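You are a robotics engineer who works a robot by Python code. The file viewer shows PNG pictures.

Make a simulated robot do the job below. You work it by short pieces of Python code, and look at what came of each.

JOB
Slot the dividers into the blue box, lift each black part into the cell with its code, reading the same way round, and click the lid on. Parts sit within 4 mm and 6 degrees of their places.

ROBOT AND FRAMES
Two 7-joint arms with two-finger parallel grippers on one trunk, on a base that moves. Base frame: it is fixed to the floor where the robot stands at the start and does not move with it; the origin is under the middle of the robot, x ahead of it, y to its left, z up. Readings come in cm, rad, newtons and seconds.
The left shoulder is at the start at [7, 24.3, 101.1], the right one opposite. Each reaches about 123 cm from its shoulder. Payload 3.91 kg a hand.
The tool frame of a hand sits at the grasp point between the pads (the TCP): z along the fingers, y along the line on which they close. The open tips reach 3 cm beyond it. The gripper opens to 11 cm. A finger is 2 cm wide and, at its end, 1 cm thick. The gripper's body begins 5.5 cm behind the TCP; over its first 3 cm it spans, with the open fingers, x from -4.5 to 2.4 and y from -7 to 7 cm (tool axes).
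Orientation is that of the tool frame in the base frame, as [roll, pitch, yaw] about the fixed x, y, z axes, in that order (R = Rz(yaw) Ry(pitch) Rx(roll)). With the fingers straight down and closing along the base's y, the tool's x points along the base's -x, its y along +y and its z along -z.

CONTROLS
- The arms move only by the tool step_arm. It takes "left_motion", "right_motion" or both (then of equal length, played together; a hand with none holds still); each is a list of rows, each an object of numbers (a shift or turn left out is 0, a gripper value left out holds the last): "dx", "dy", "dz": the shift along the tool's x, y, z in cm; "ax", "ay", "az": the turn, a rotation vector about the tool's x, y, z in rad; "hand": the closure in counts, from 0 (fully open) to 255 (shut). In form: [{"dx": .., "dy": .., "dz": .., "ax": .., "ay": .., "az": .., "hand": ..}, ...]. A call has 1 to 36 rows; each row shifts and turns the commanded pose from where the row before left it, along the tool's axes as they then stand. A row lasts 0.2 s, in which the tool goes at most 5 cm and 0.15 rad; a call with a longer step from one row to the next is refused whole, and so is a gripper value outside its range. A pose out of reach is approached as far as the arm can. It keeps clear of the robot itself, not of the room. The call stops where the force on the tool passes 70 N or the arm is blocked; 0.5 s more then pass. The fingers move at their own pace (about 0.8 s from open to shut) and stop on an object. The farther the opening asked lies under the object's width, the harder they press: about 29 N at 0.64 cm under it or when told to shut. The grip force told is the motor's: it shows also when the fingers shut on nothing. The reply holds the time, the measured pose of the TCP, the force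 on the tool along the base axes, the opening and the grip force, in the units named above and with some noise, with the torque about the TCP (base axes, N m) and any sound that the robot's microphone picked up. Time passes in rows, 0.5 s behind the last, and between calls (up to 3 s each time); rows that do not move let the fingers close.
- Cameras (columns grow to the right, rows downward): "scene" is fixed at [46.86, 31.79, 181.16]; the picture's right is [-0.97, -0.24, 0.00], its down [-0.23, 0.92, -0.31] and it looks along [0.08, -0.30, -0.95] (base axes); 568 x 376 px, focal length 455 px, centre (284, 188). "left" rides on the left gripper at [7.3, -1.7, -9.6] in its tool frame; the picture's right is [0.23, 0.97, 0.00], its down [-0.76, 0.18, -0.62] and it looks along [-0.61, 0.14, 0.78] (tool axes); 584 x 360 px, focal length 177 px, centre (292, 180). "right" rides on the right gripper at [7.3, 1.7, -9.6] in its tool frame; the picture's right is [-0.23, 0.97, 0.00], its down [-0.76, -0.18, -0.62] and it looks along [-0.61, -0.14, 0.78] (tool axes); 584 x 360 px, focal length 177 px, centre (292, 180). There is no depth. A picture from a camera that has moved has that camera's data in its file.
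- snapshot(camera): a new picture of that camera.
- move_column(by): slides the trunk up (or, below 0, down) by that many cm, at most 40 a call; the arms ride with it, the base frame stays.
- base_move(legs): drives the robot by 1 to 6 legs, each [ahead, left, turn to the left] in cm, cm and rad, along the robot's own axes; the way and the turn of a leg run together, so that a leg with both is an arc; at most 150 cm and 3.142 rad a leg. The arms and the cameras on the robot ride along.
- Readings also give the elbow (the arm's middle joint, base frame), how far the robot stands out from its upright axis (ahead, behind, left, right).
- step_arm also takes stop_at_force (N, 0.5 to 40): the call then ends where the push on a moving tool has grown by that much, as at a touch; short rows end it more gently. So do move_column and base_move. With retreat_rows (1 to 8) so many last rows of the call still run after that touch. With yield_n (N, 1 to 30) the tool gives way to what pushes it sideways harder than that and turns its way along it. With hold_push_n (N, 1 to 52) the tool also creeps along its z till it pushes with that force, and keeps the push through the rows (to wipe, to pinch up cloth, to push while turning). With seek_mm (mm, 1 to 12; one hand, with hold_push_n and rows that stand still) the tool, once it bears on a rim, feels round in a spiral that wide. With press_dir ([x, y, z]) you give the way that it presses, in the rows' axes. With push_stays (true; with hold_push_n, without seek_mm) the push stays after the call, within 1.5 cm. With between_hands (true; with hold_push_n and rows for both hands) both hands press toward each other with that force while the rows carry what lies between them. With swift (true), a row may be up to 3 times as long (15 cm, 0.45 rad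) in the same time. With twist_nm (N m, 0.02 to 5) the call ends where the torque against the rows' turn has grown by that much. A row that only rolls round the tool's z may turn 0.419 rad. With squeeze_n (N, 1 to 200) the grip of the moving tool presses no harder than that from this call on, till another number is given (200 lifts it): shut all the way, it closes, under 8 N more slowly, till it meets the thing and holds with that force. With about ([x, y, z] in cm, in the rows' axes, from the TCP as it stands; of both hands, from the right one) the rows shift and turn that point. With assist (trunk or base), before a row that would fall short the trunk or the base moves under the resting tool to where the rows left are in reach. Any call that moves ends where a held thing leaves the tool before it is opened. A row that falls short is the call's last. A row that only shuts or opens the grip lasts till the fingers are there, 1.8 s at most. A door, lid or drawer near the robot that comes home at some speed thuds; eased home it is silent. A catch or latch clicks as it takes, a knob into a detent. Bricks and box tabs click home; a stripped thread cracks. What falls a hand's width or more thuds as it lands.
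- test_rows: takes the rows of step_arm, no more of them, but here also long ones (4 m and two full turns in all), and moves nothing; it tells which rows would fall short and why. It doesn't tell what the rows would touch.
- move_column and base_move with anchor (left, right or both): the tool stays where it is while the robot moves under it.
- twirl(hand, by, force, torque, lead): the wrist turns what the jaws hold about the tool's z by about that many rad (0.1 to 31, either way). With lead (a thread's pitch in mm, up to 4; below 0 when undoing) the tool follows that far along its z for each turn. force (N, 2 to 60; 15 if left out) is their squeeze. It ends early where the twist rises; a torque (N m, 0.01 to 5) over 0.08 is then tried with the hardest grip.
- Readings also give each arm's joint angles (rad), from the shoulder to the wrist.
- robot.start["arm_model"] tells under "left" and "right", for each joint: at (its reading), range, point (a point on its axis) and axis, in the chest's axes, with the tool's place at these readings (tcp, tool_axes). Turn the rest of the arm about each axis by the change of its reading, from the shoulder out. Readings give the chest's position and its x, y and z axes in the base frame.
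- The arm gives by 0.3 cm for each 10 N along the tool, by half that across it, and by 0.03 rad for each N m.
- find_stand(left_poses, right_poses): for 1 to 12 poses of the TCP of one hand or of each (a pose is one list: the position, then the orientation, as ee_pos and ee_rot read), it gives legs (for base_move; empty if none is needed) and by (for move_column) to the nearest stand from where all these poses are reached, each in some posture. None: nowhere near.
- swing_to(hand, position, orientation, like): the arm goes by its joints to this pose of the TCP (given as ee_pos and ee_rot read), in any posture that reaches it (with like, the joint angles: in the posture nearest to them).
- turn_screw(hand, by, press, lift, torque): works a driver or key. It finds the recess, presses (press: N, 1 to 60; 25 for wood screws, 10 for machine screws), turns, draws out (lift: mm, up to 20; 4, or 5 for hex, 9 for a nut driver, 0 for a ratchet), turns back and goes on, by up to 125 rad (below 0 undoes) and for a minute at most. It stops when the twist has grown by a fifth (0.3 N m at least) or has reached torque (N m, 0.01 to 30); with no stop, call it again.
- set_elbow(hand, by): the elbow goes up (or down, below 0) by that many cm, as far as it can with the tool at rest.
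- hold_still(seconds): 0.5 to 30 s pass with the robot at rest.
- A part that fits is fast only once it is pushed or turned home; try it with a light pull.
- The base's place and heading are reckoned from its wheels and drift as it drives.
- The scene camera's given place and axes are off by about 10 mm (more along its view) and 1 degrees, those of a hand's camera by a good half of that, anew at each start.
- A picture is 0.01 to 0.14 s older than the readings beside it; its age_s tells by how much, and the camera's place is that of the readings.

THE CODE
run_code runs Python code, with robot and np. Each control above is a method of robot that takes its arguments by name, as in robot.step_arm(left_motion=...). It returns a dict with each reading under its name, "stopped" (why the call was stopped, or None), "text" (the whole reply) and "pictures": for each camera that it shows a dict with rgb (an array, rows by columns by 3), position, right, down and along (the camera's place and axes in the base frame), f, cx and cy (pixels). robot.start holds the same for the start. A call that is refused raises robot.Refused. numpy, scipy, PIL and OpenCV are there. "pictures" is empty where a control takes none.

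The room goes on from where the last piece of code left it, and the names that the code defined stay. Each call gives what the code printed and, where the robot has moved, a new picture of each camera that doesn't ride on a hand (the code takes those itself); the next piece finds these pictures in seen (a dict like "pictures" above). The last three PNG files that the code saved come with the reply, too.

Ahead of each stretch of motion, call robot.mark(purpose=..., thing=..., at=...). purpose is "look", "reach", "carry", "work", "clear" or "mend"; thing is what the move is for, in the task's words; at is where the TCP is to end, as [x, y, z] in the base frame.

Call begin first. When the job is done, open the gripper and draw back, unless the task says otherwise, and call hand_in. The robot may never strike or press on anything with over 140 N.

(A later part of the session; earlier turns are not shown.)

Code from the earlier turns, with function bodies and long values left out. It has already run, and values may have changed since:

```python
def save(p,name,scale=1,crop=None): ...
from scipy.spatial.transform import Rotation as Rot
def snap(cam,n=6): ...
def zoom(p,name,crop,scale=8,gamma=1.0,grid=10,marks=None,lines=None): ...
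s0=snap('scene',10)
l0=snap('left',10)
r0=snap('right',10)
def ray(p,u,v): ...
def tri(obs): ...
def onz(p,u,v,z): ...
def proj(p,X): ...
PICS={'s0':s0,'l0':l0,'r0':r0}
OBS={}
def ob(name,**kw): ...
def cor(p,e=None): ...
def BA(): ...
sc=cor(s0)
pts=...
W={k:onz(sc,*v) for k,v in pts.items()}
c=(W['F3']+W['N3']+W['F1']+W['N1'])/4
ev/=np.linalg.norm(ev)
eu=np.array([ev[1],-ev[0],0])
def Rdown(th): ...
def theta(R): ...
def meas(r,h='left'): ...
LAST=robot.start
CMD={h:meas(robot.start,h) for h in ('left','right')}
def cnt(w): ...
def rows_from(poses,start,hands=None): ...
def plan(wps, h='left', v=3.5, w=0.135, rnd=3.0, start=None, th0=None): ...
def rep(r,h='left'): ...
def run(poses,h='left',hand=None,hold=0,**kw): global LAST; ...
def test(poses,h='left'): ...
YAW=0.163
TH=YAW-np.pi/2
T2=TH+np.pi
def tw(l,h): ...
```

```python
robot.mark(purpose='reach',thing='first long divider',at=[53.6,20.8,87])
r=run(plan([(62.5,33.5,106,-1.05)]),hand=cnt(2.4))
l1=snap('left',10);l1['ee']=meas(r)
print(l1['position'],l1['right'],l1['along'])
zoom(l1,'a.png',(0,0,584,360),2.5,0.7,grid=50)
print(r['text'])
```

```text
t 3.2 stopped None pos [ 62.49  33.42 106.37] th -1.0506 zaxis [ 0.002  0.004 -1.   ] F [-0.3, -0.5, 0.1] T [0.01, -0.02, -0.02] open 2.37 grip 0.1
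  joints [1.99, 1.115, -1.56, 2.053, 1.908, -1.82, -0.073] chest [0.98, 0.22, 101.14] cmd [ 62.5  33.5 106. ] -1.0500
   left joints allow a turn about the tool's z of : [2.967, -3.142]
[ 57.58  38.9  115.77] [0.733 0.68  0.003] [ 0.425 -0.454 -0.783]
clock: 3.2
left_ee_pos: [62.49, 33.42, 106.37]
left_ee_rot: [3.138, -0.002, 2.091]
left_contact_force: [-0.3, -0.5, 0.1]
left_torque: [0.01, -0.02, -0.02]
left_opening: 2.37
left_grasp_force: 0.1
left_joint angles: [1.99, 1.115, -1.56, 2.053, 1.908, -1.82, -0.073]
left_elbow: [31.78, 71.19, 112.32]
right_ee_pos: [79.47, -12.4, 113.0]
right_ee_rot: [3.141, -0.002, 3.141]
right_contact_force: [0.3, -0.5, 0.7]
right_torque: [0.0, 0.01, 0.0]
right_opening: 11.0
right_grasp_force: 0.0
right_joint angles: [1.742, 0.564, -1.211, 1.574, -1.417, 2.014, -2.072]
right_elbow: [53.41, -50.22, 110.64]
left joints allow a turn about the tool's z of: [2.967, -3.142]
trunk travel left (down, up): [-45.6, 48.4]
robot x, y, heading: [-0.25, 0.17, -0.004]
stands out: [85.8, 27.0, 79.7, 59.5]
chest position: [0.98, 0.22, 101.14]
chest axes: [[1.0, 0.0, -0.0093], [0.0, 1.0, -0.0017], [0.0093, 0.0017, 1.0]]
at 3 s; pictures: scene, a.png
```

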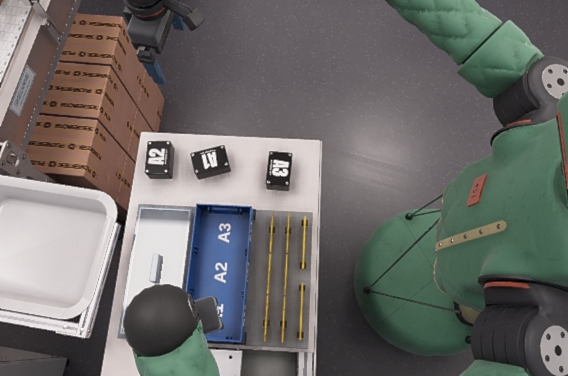

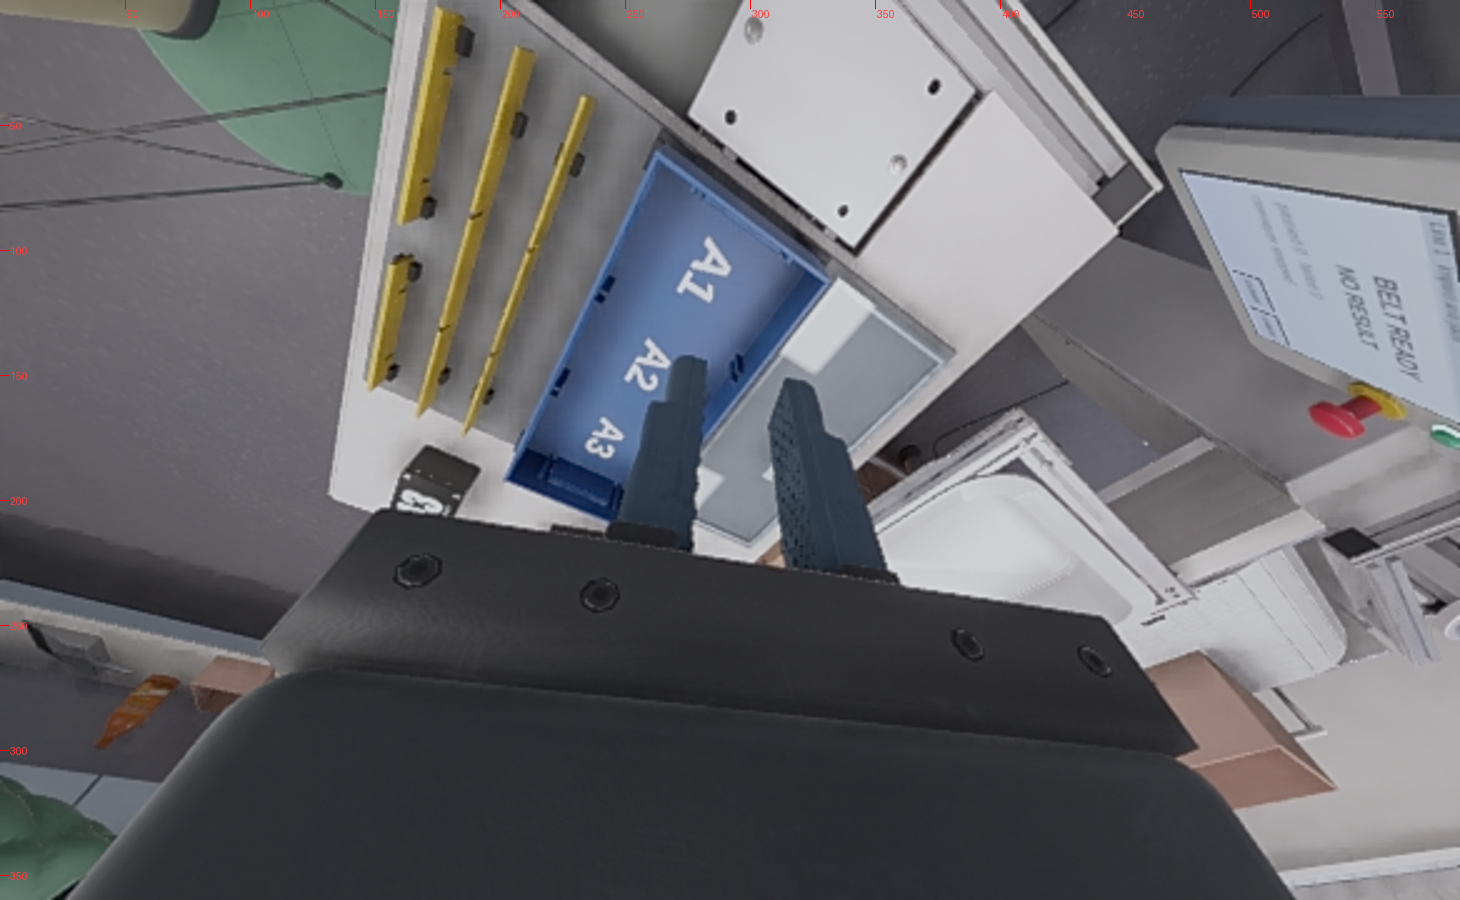

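```python
l1b=snap('left',16)
print(l1b['position'],l1b['right'],l1b['along'],l1b['sd'],l1['sd'])
l1=l1b
zoom(l1,'a.png',(140,0,250,110),12,0.7)
zoom(l1,'b.png',(130,90,260,215),11,0.6)
zoom(l1,'c.png',(230,25,390,165),9,0.6)
```

```text
[ 57.58  38.9  115.77] [0.733 0.68  0.003] [ 0.425 -0.454 -0.783] [0. 0. 0.] [0. 0. 0.]
at 3 s; pictures: a.png, b.png, c.png
```

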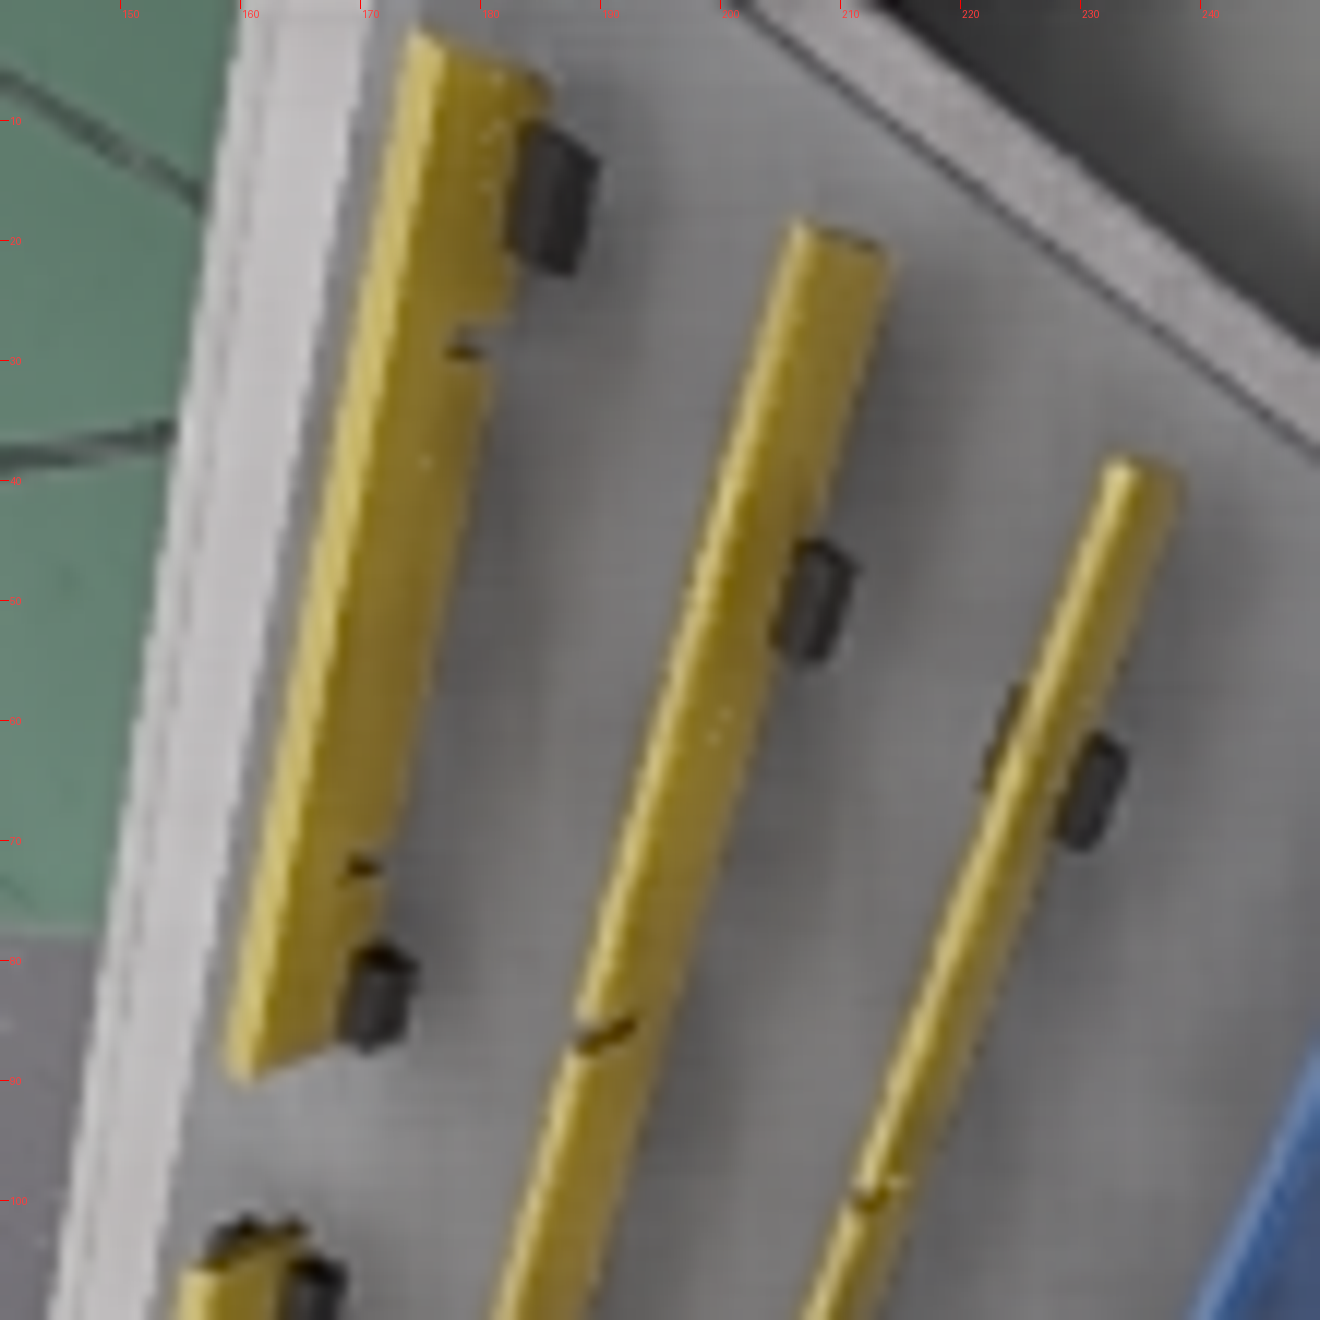

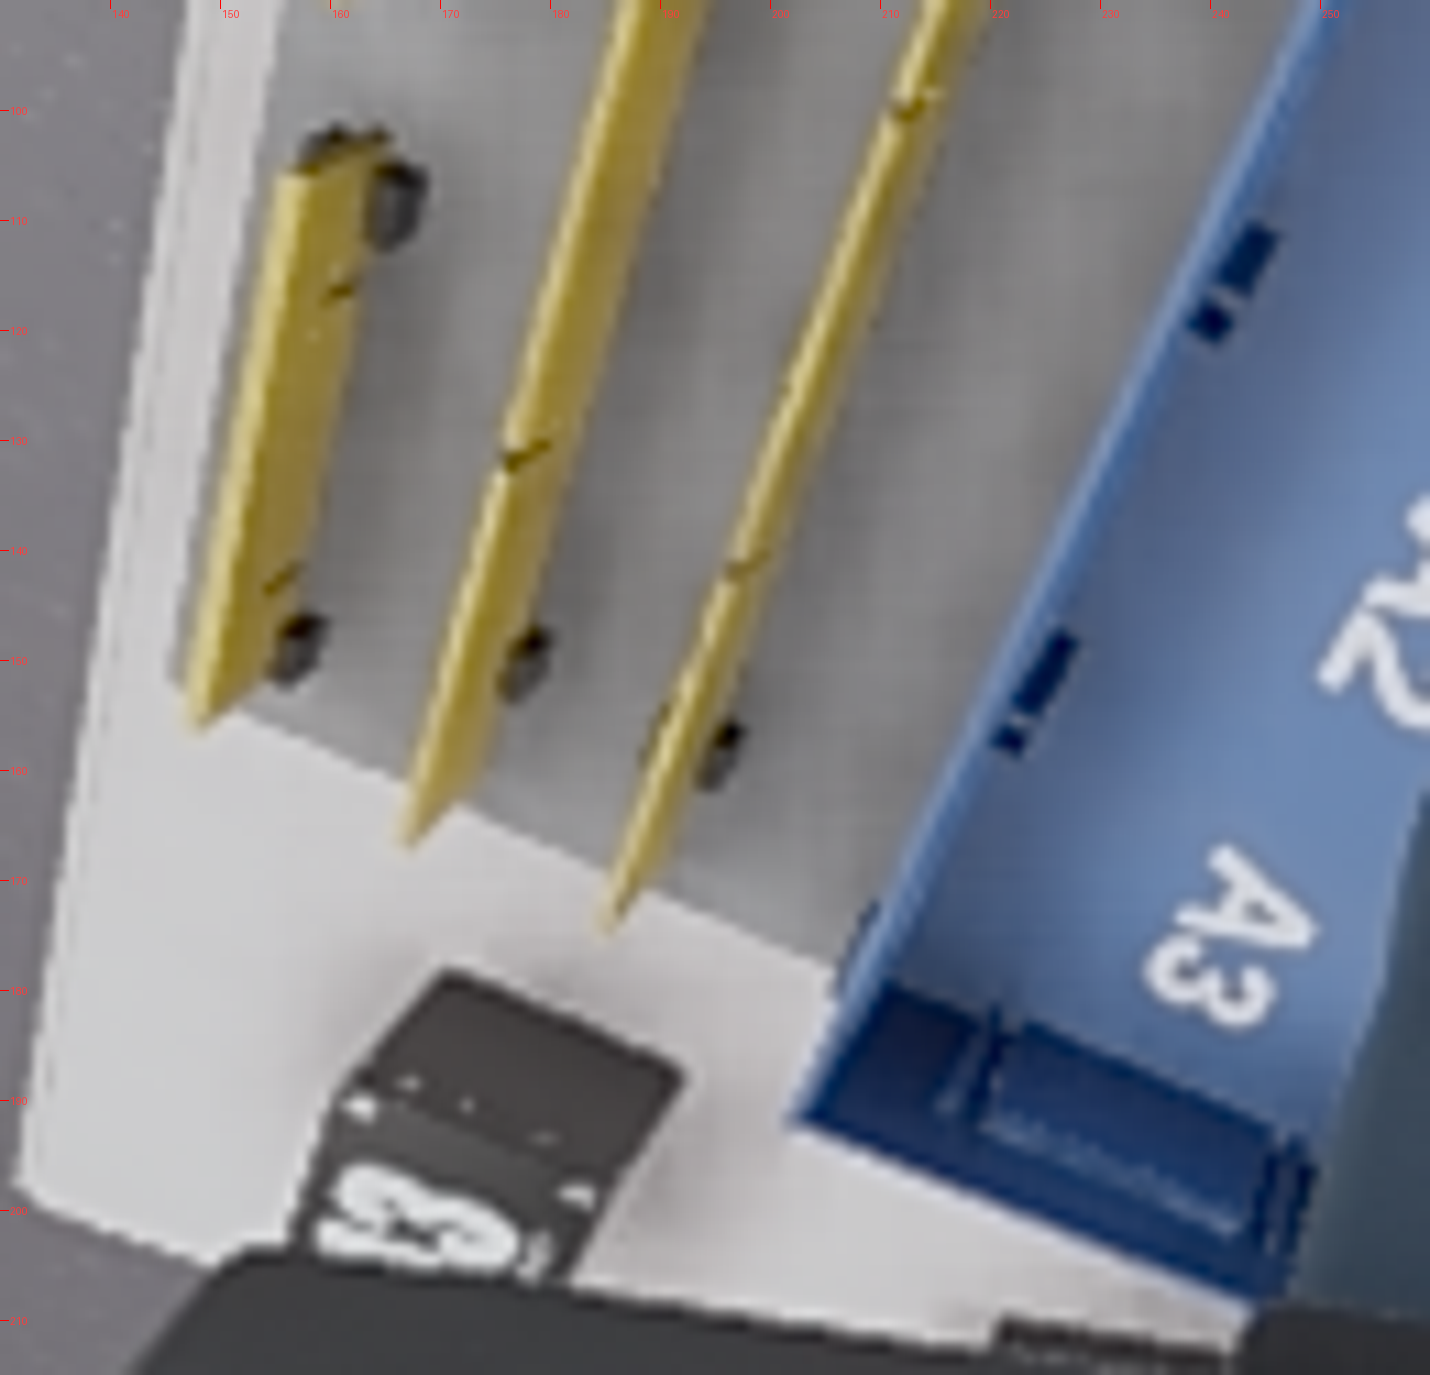

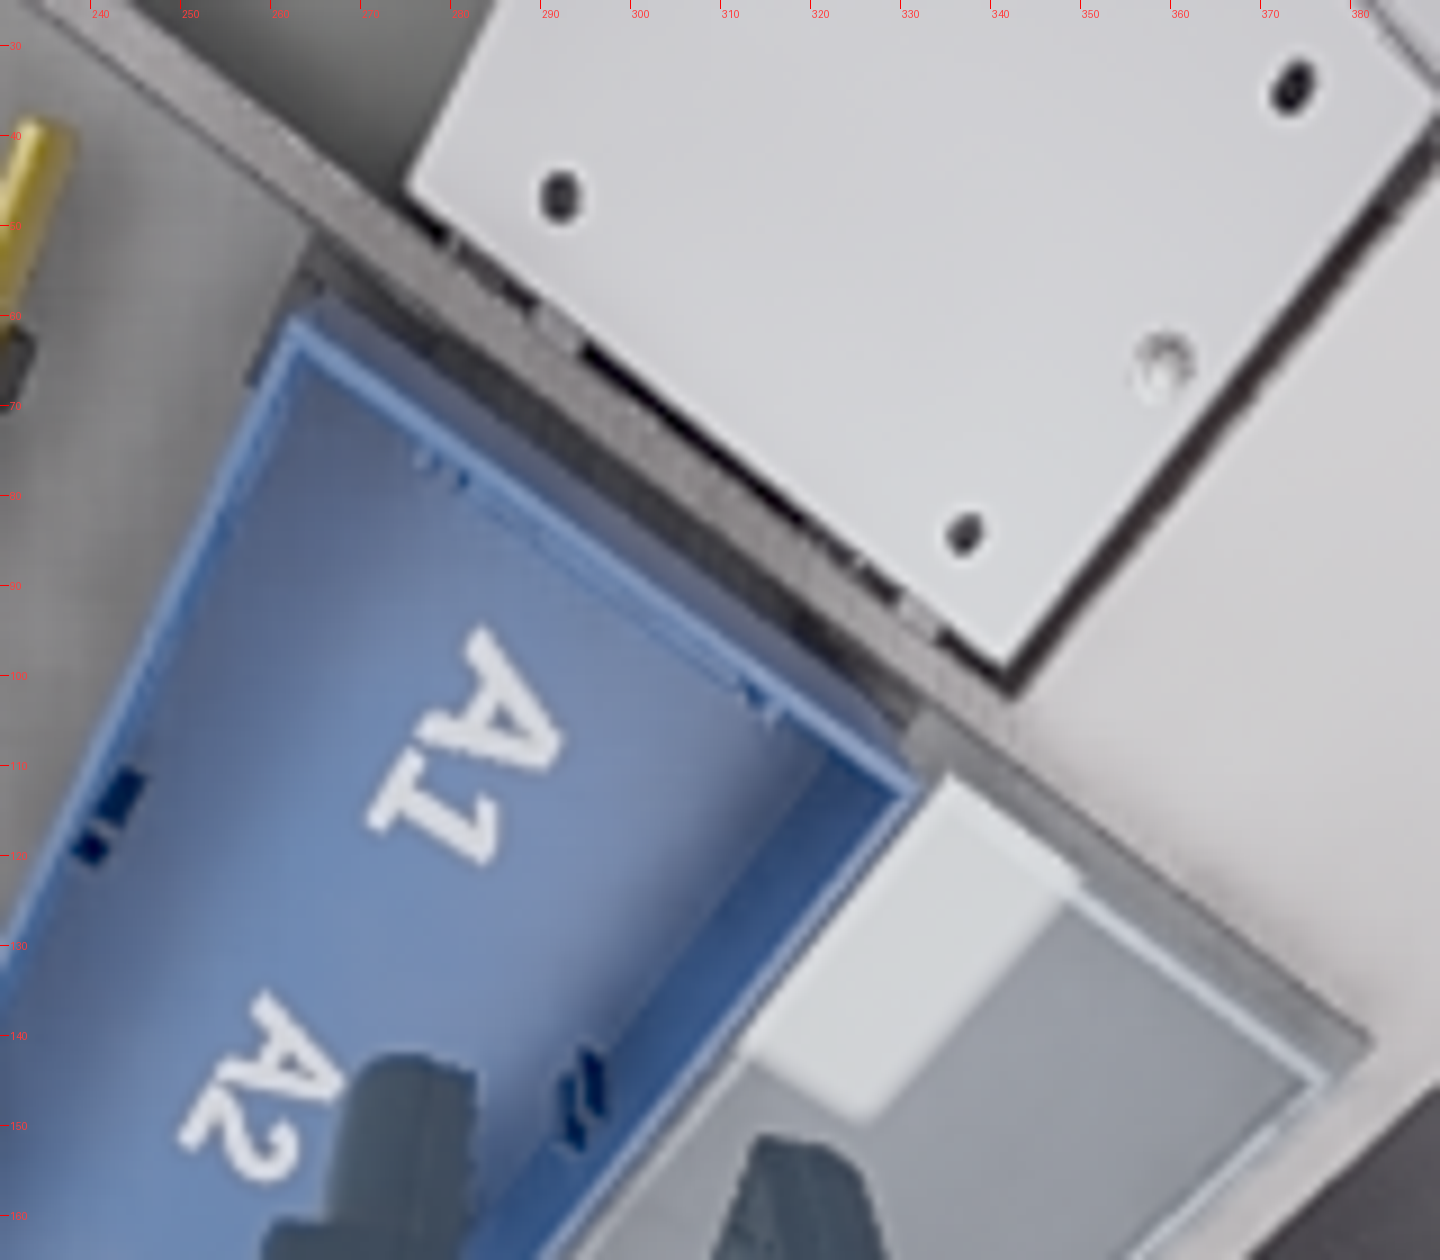

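```python
PICS['l1']=l1
def blob(p,uv,rad=3.5,dark=True):
    g=np.asarray(p['rgb'],float).mean(2);u,v=uv
    for it in range(4):
        x0,y0=int(u)-8,int(v)-8
        ys,xs=np.mgrid[max(y0,0):y0+17,max(x0,0):x0+17];pa=g[ys,xs];d=np.hypot(xs+.5-u,ys+.5-v)
        bg=np.median(pa[(d>rad)&(d<rad+1.5)])
        w=np.clip((bg-pa) if dark else (pa-bg),0,None)*(d<=rad);w=np.clip(w-.2*w.max(),0,.6*w.max())
        u,v=(w*(xs+.5)).sum()/w.sum(),(w*(ys+.5)).sum()/w.sum()
    return (u,v)
ob('h1',l1=blob(l1,(337,84.3)),l0=blob(l0,(284.8,72.5)),s0=blob(s0,(185.7,354.6)))
ob('h2',l1=blob(l1,(292.2,46.8),4),l0=blob(l0,(287,14.5),4),s0=blob(s0,(230.6,357)))
ob('h3',l1=blob(l1,(373.6,34.7),4.5),l0=blob(l0,(320,75.7)))
print(OBS['h1'],OBS['h2'],OBS['h3'])
ob('boxF1',l1=(332,112.8))
ob('boxN1',l1=(262.5,60.2),s0=(242,342.5))
ob('boxN3',l1=(201.3,192),s0=(251.7,206.5))
ob('tabN',l1=(131,198),s0=(322,140.5))
ob('lidF1',l1=(376.7,145),l0=(269,133.2))
ob('L1n1',l1=(212,99.9),s0=(267.7,294.3))
ob('L1n3',l1=(196.7,141.9),s0=(270.3,252.8))
ob('L2n1',l1=(188.7,86.7),s0=(284.7,295.6))
ob('L2n3',l1=(176.2,131.7),s0=(286.8,253.4))
ob('A3c',l1=(182.6,198.6),s0=(268.3,182))
ob('A3d',l1=(162.7,190.5),s0=(287,183))
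ZG=[['A2a','A2b','A2c','A2d','A1a','A1b','A1c','A1d','A3c','A3d'],['lidF3','lidN3','lidN1','lidF1'],['boxF3','boxF1','boxN1','boxN3'],['h1','h2','h3'],['L1n1','L1n3','L2n1','L2n3'],['tab','tabN']]
P=BA()
```

```text
{'s0': (np.float64(185.82767662951636), np.float64(354.76783591317724)), 'l0': (np.float64(284.8960389364123), np.float64(72.72725548860141)), 'l1': (np.float64(337.2646851916989), np.float64(84.42096740936601))} {'s0': (np.float64(230.54292562400494), np.float64(357.28197019392223)), 'l0': (np.float64(287.0745729325046), np.float64(14.835724896764297)), 'l1': (np.float64(292.2509536970254), np.float64(46.96835725820349))} {'l1': (np.float64(373.74340300457214), np.float64(34.85179044838052)), 'l0': (np.float64(320.7383236784939), np.float64(75.66730629978278))}
23.819936761417143 {'scene': array([-0.176, -0.261, -1.299,  0.003,  0.001,  0.03 ]), 'left': array([-0.512, -0.56 , -0.168, -0.006,  0.007, -0.   ]), 'right': array([ 0.014,  0.003, -0.081, -0.003,  0.   , -0.001])}
A2a [87.41  -3.101 85.752] [0.291 0.324 0.45 ]
A2b [83.235 -4.041 85.751] [0.277 0.324 0.45 ]
A2c [85.878  3.661 85.749] [0.262 0.285 0.45 ]
A2d [81.699  2.75  85.75 ] [0.248 0.282 0.45 ]
A1a [76.851 -2.396 85.755] [0.248 0.305 0.45 ]
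A1b [70.698 -5.609 85.755] [0.244 0.322 0.45 ]
A1c [74.875  1.374 85.753] [0.229 0.281 0.45 ]
A1d [68.687 -1.784 85.753] [0.229 0.299 0.45 ]
lidF3 [85.6   11.829 83.177] [0.251 0.254 0.479]
lidN3 [74.58  10.06  83.167] [0.208 0.246 0.479]
lidN1 [70.134 36.641 83.171] [0.109 0.132 0.479]
boxF3 [72.266  9.191 87.636] [0.196 0.246 0.46 ]
boxF1 [67.77  36.759 87.635] [0.093 0.088 0.46 ]
h1 [67.17  39.895 81.066] [0.115 0.076 0.585]
h2 [57.858 38.346 81.067] [0.061 0.068 0.585]
tab [92.05  -6.954 81.677] [0.328 0.362 0.474]
h3 [65.847 47.827 81.066] [0.111 0.087 0.585]
boxN1 [55.748 34.801 87.634] [0.078 0.091 0.46 ]
boxN3 [60.399  7.285 87.632] [0.181 0.256 0.46 ]
tabN [ 48.564 -13.968  81.674] [0.28  0.405 0.474]
lidF1 [81.15  38.532 83.172] [0.174 0.146 0.479]
L1n1 [52.949 24.516 84.964] [0.108 0.153 0.463]
L1n3 [54.393 15.786 84.967] [0.14  0.199 0.463]
L2n1 [49.41  23.905 84.968] [0.117 0.156 0.463]
L2n3 [50.839 15.181 84.966] [0.148 0.208 0.463]
A3c [58.364  0.385 85.754] [0.209 0.294 0.45 ]
A3d [54.149 -0.231 85.752] [0.211 0.3   0.45 ]
at 3 s; pictures: none, as the robot has not moved
```

```python
rr=snap('right',1);print(rr['position'],rr['right'],rr['along'],r0['position'],r0['right'],r0['along'])
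r=run(plan([(56.5,25.8,98,TH)]),hold=1)
l2=snap('left',16);l2['ee']=meas(r);PICS['l2']=l2
def mount(p,ee):
    R=ee[1];return R.T@(p['position']-ee[0]),R.T@p['right'],R.T@p['along']
np.set_printoptions(precision=4)
print(mount(l0,meas(robot.start)));print(mount(l2,l2['ee']))
zoom(l2,'a.png',(0,0,584,360),2.5,0.7,grid=50)
zoom(l2,'b.png',(170,0,320,140),9,0.6)
zoom(l2,'c.png',(300,20,460,160),9,0.6)
```

```text
[ 72.43 -10.71 122.4 ] [ 0.229  0.974 -0.002] [ 0.607 -0.144 -0.782] [ 72.46 -10.72 122.39] [ 0.229  0.973 -0.001] [ 0.607 -0.144 -0.781]
t 4.7 stopped None pos [56.27 25.82 98.17] th -1.4096 zaxis [ 0.005  0.001 -1.   ] F [1.1, 0.3, -0.6] T [-0.01, 0.01, 0.02] open 2.37 grip 0.0
  joints [1.909, 1.086, -1.576, 2.265, 1.868, -1.693, -0.211] chest [0.91, 0.19, 101.08] cmd [56.5 25.8 98. ] -1.4078
   left joints allow a turn about the tool's z of : [2.793, -3.316]
(array([ 7.1104, -1.6515, -9.6848]), array([0.2267, 0.9739, 0.0007]), array([-0.608 ,  0.141 ,  0.7812]))
(array([ 7.3541, -1.5062, -9.487 ]), array([ 0.2284,  0.9735, -0.0027]), array([-0.6054,  0.1443,  0.7828]))
at 5 s; pictures: scene, a.png, b.png, c.png
```

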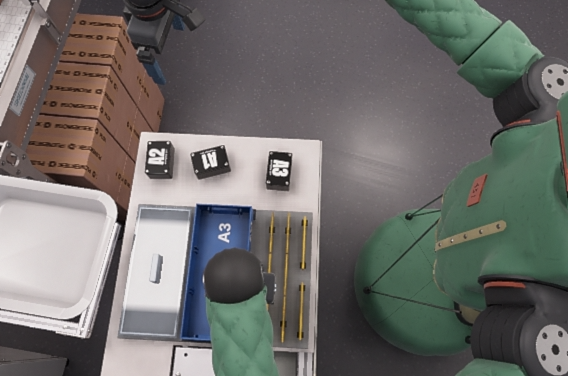

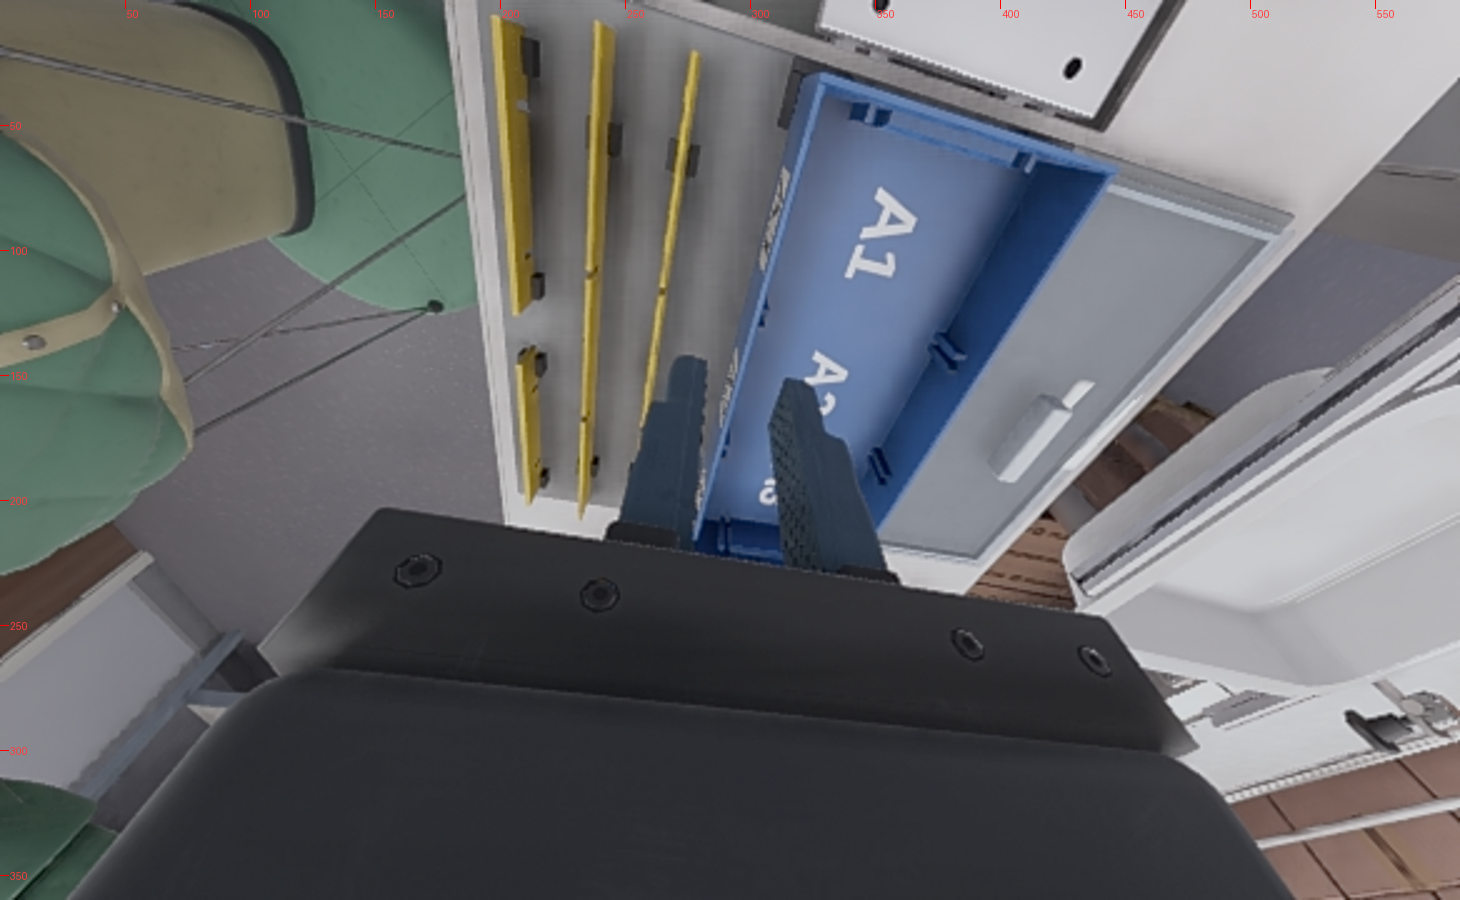

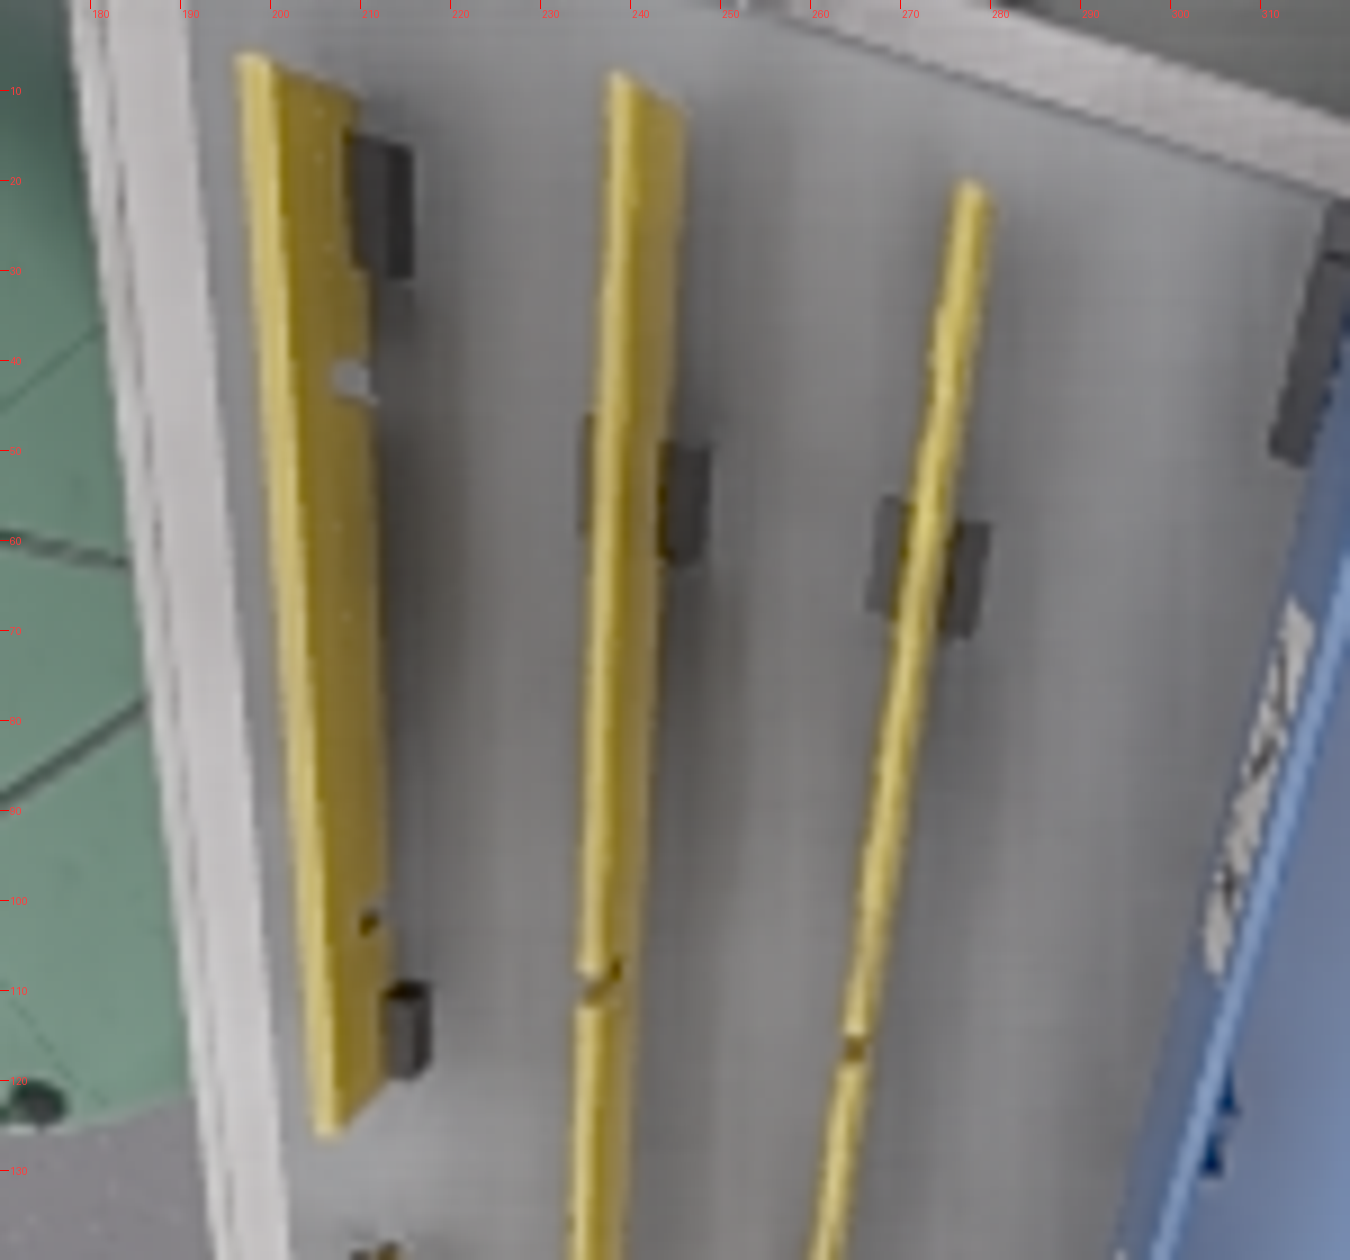

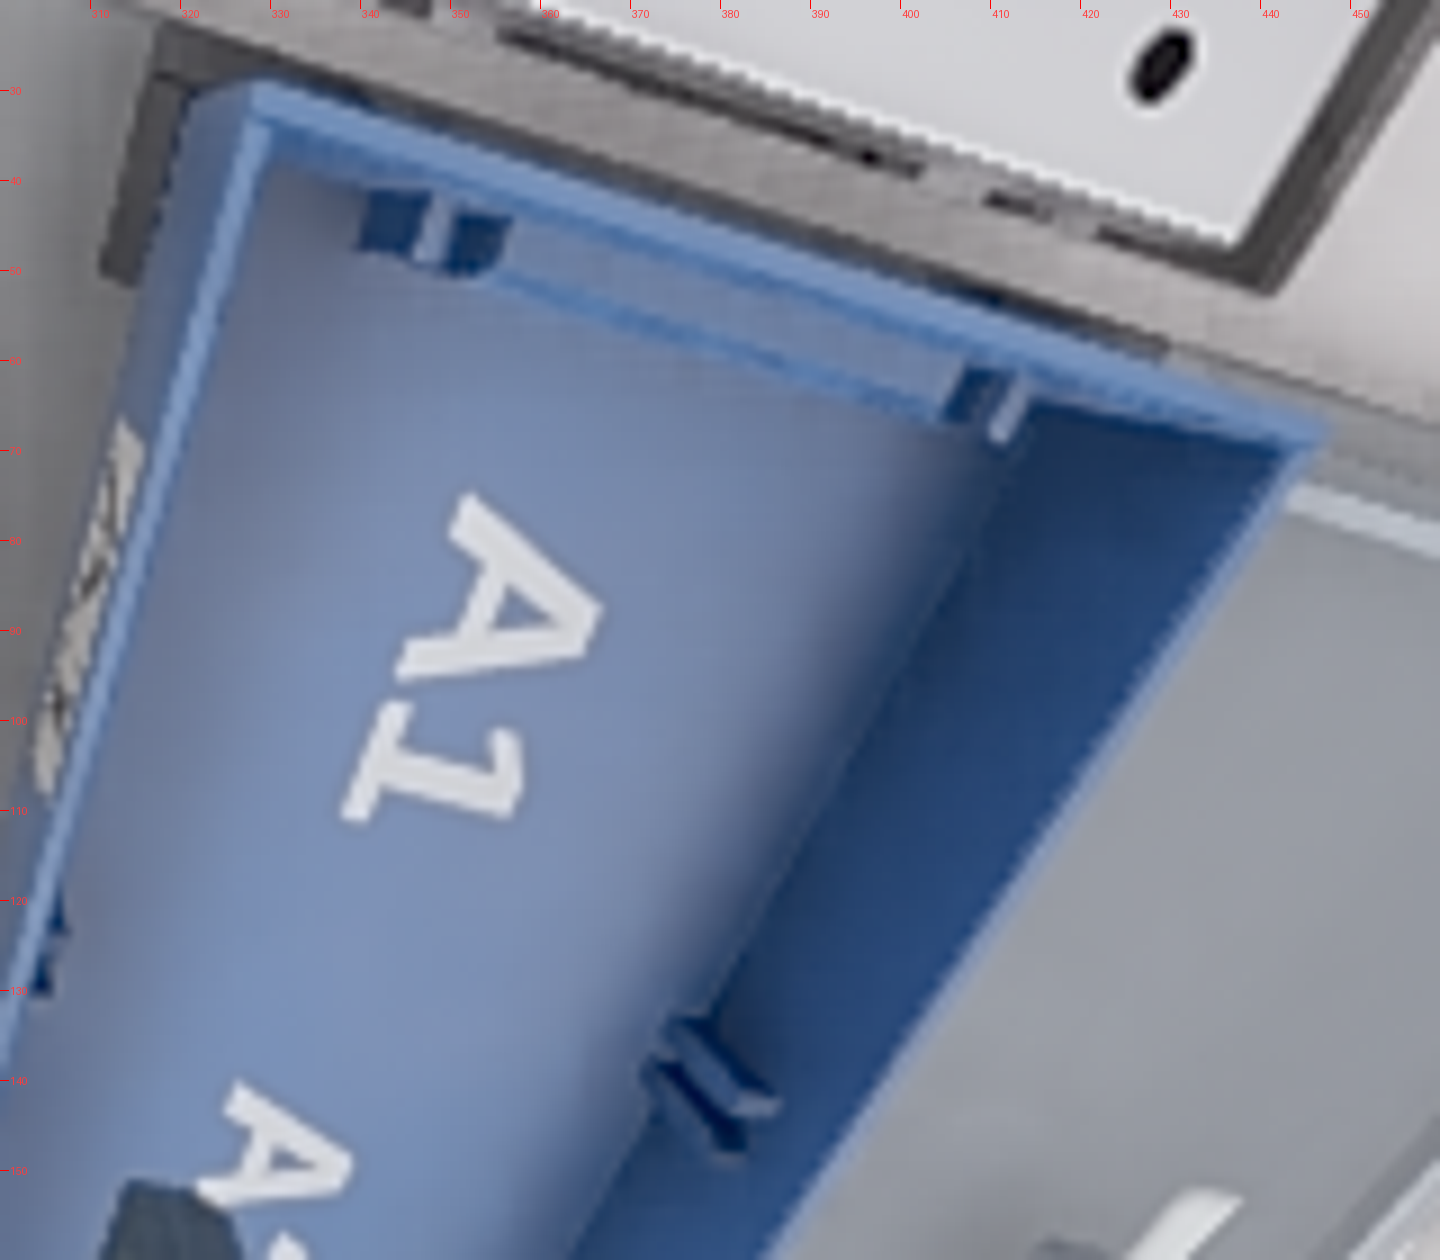

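```python
print(l2['position'])
r=robot.hold_still(seconds=0.5);rep(r)
q=snap('left',16);print(q['position'],mount(q,meas(r)))
print(blob(l2,(429,27.3),6),blob(q,(429,27.3),6))
print(r['robot x, y, heading'],r['chest axes'],r['right_ee_pos'])
```

```text
[ 53.56  32.83 107.65]
t 5.2 stopped None pos [56.27 25.81 98.17] th -1.4096 zaxis [ 0.0039 -0.0014 -1.    ] F [-0.3, -0.3, 0.8] T [-0.02, -0.04, -0.02] open 2.37 grip 0.1
  joints [1.908, 1.086, -1.576, 2.265, 1.868, -1.691, -0.211] chest [0.9, 0.19, 101.08] cmd [56.5 25.8 98. ] -1.4078
   left_mean force : [-0.06, 0.16, -0.13]
   right_mean force : [0.14, -0.08, 0.06]
[ 53.57  32.83 107.65] (array([ 7.3434, -1.5041, -9.5002]), array([ 0.2286,  0.9735, -0.0032]), array([-0.6043,  0.1445,  0.7834]))
(np.float64(429.12780010015314), np.float64(27.340201697843227)) (np.float64(429.7363108030952), np.float64(26.759527733035014))
[-0.25, 0.17, -0.004] [[1.0, -0.0001, -0.0093], [0.0, 1.0, -0.0015], [0.0093, 0.0015, 1.0]] [79.49, -12.4, 112.99]
at 5 s; pictures: scene
```

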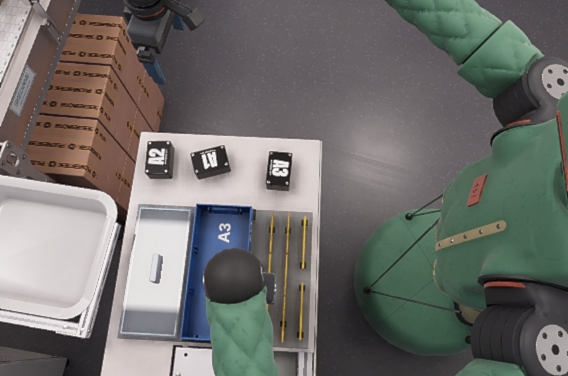

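```python
q['ee']=meas(r);l2=q;PICS['l2']=l2
l0['ee']=meas(robot.start);r0['ee']=meas(robot.start,'right')
l1['ee']=(np.array([62.49,33.42,106.37]),Rot.from_euler('xyz',[3.138,-0.002,2.091]).as_matrix())
zoom(l2,'a.png',(185,100,345,240),9,0.6)
zoom(l2,'b.png',(330,120,460,245),10,0.6)
zoom(l2,'c.png',(185,0,365,70),8,0.6)
```

```text
at 5 s; pictures: a.png, b.png, c.png
```

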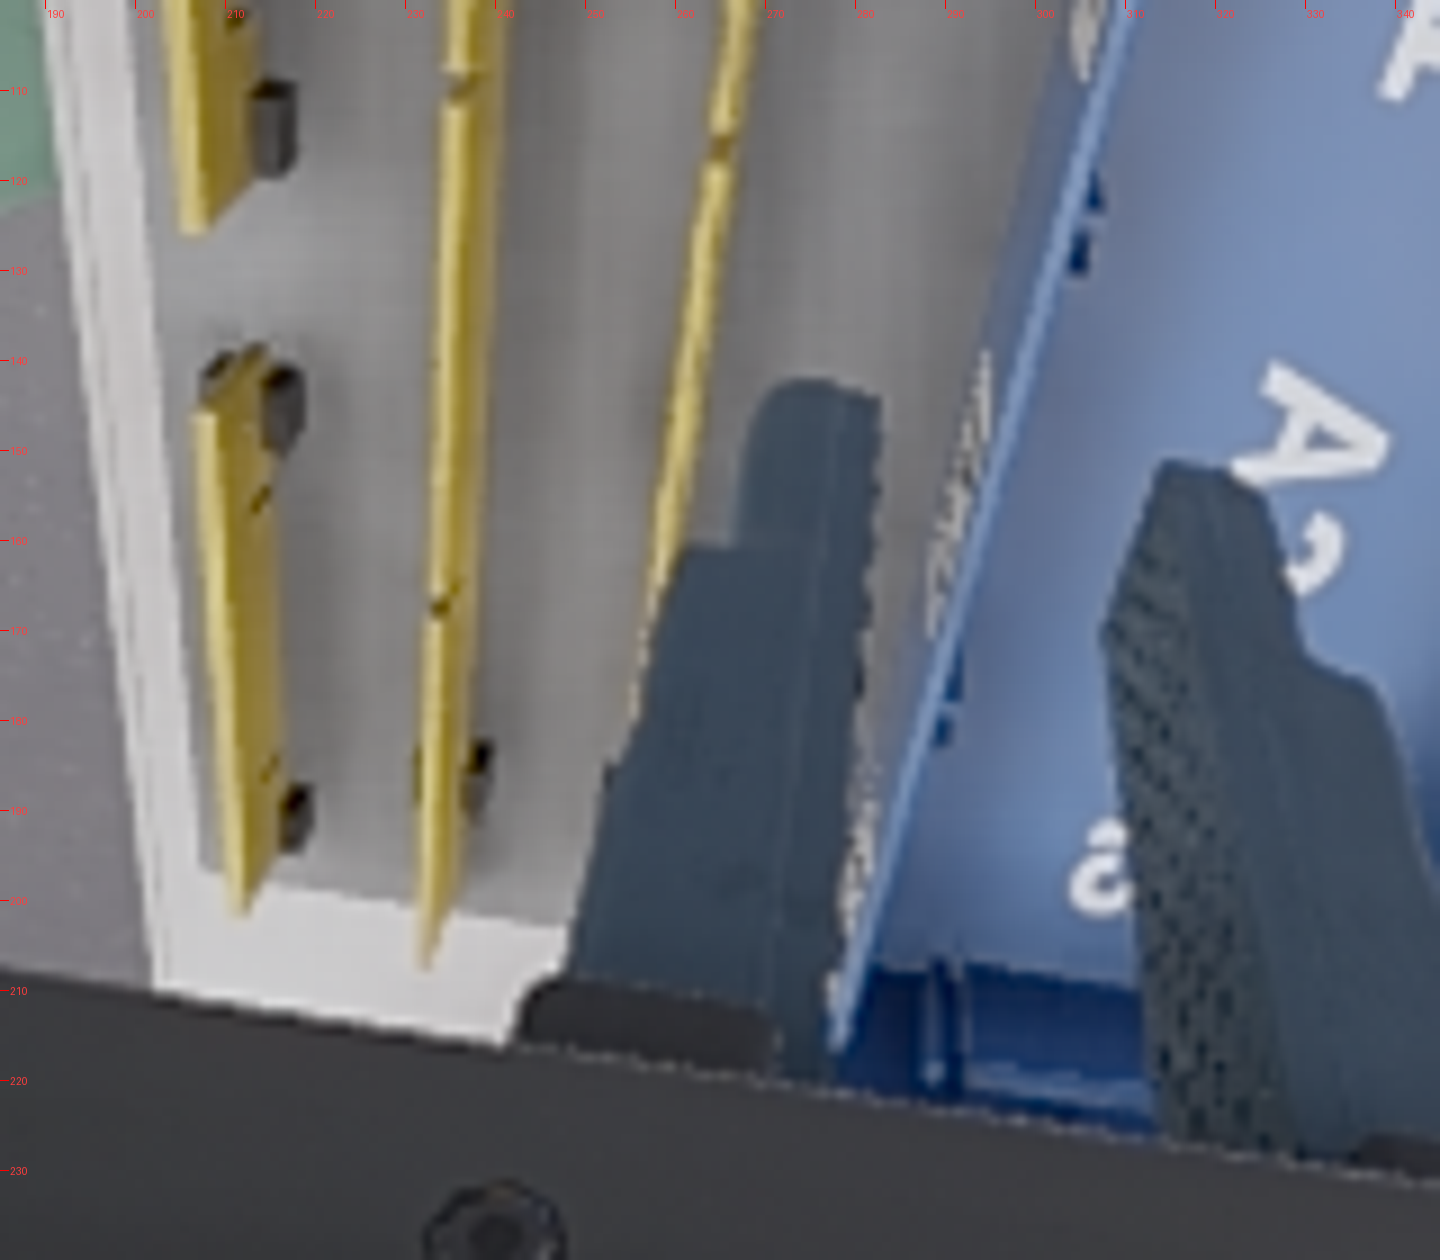

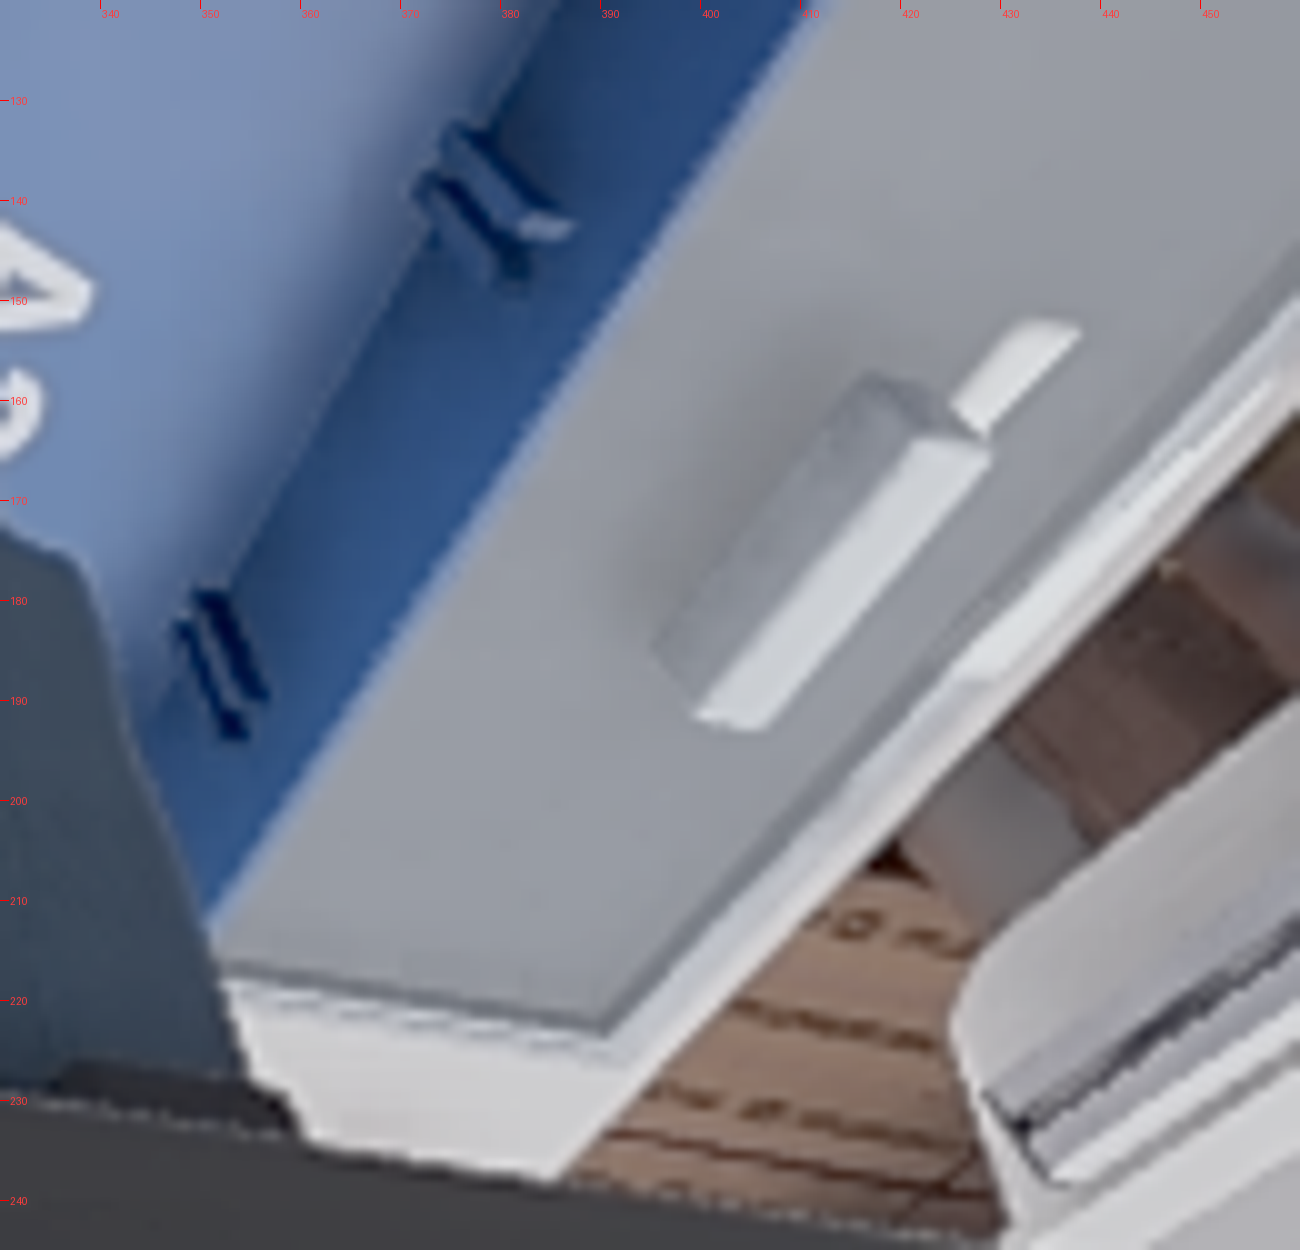

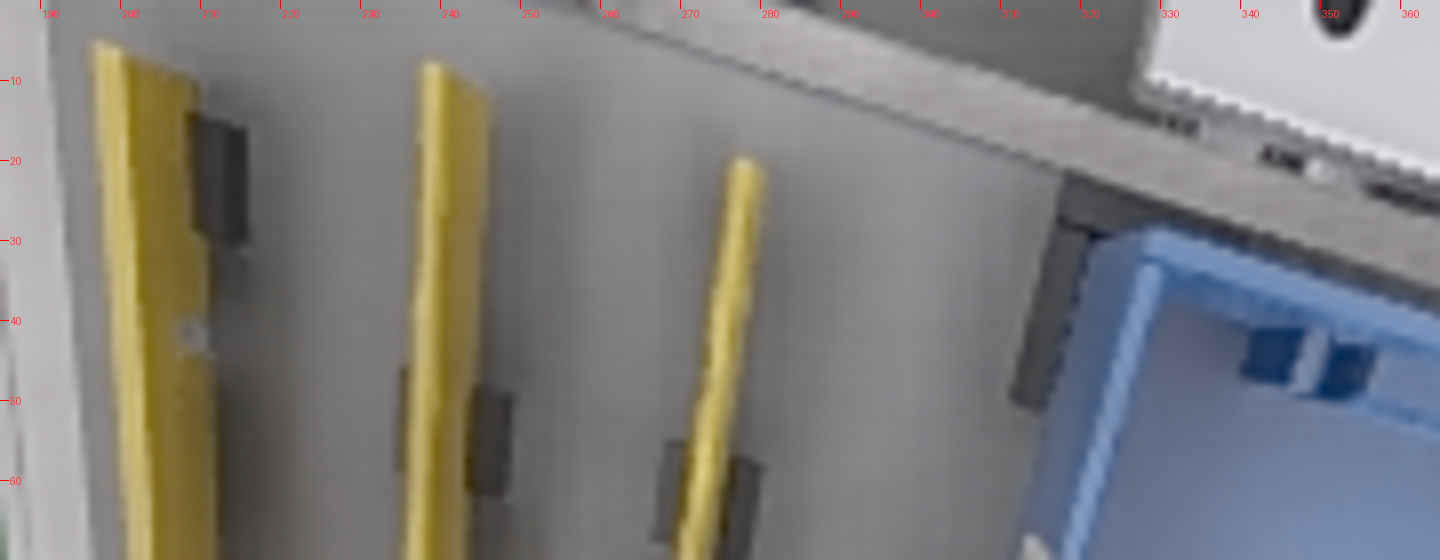

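```python
zoom(l0,'a.png',(180,115,420,235),6,0.6)
zoom(r0,'b.png',(180,105,420,225),6,0.7)
zoom(l2,'c.png',(390,50,530,120),10,0.6)
```

```text
at 5 s; pictures: a.png, b.png, c.png
```

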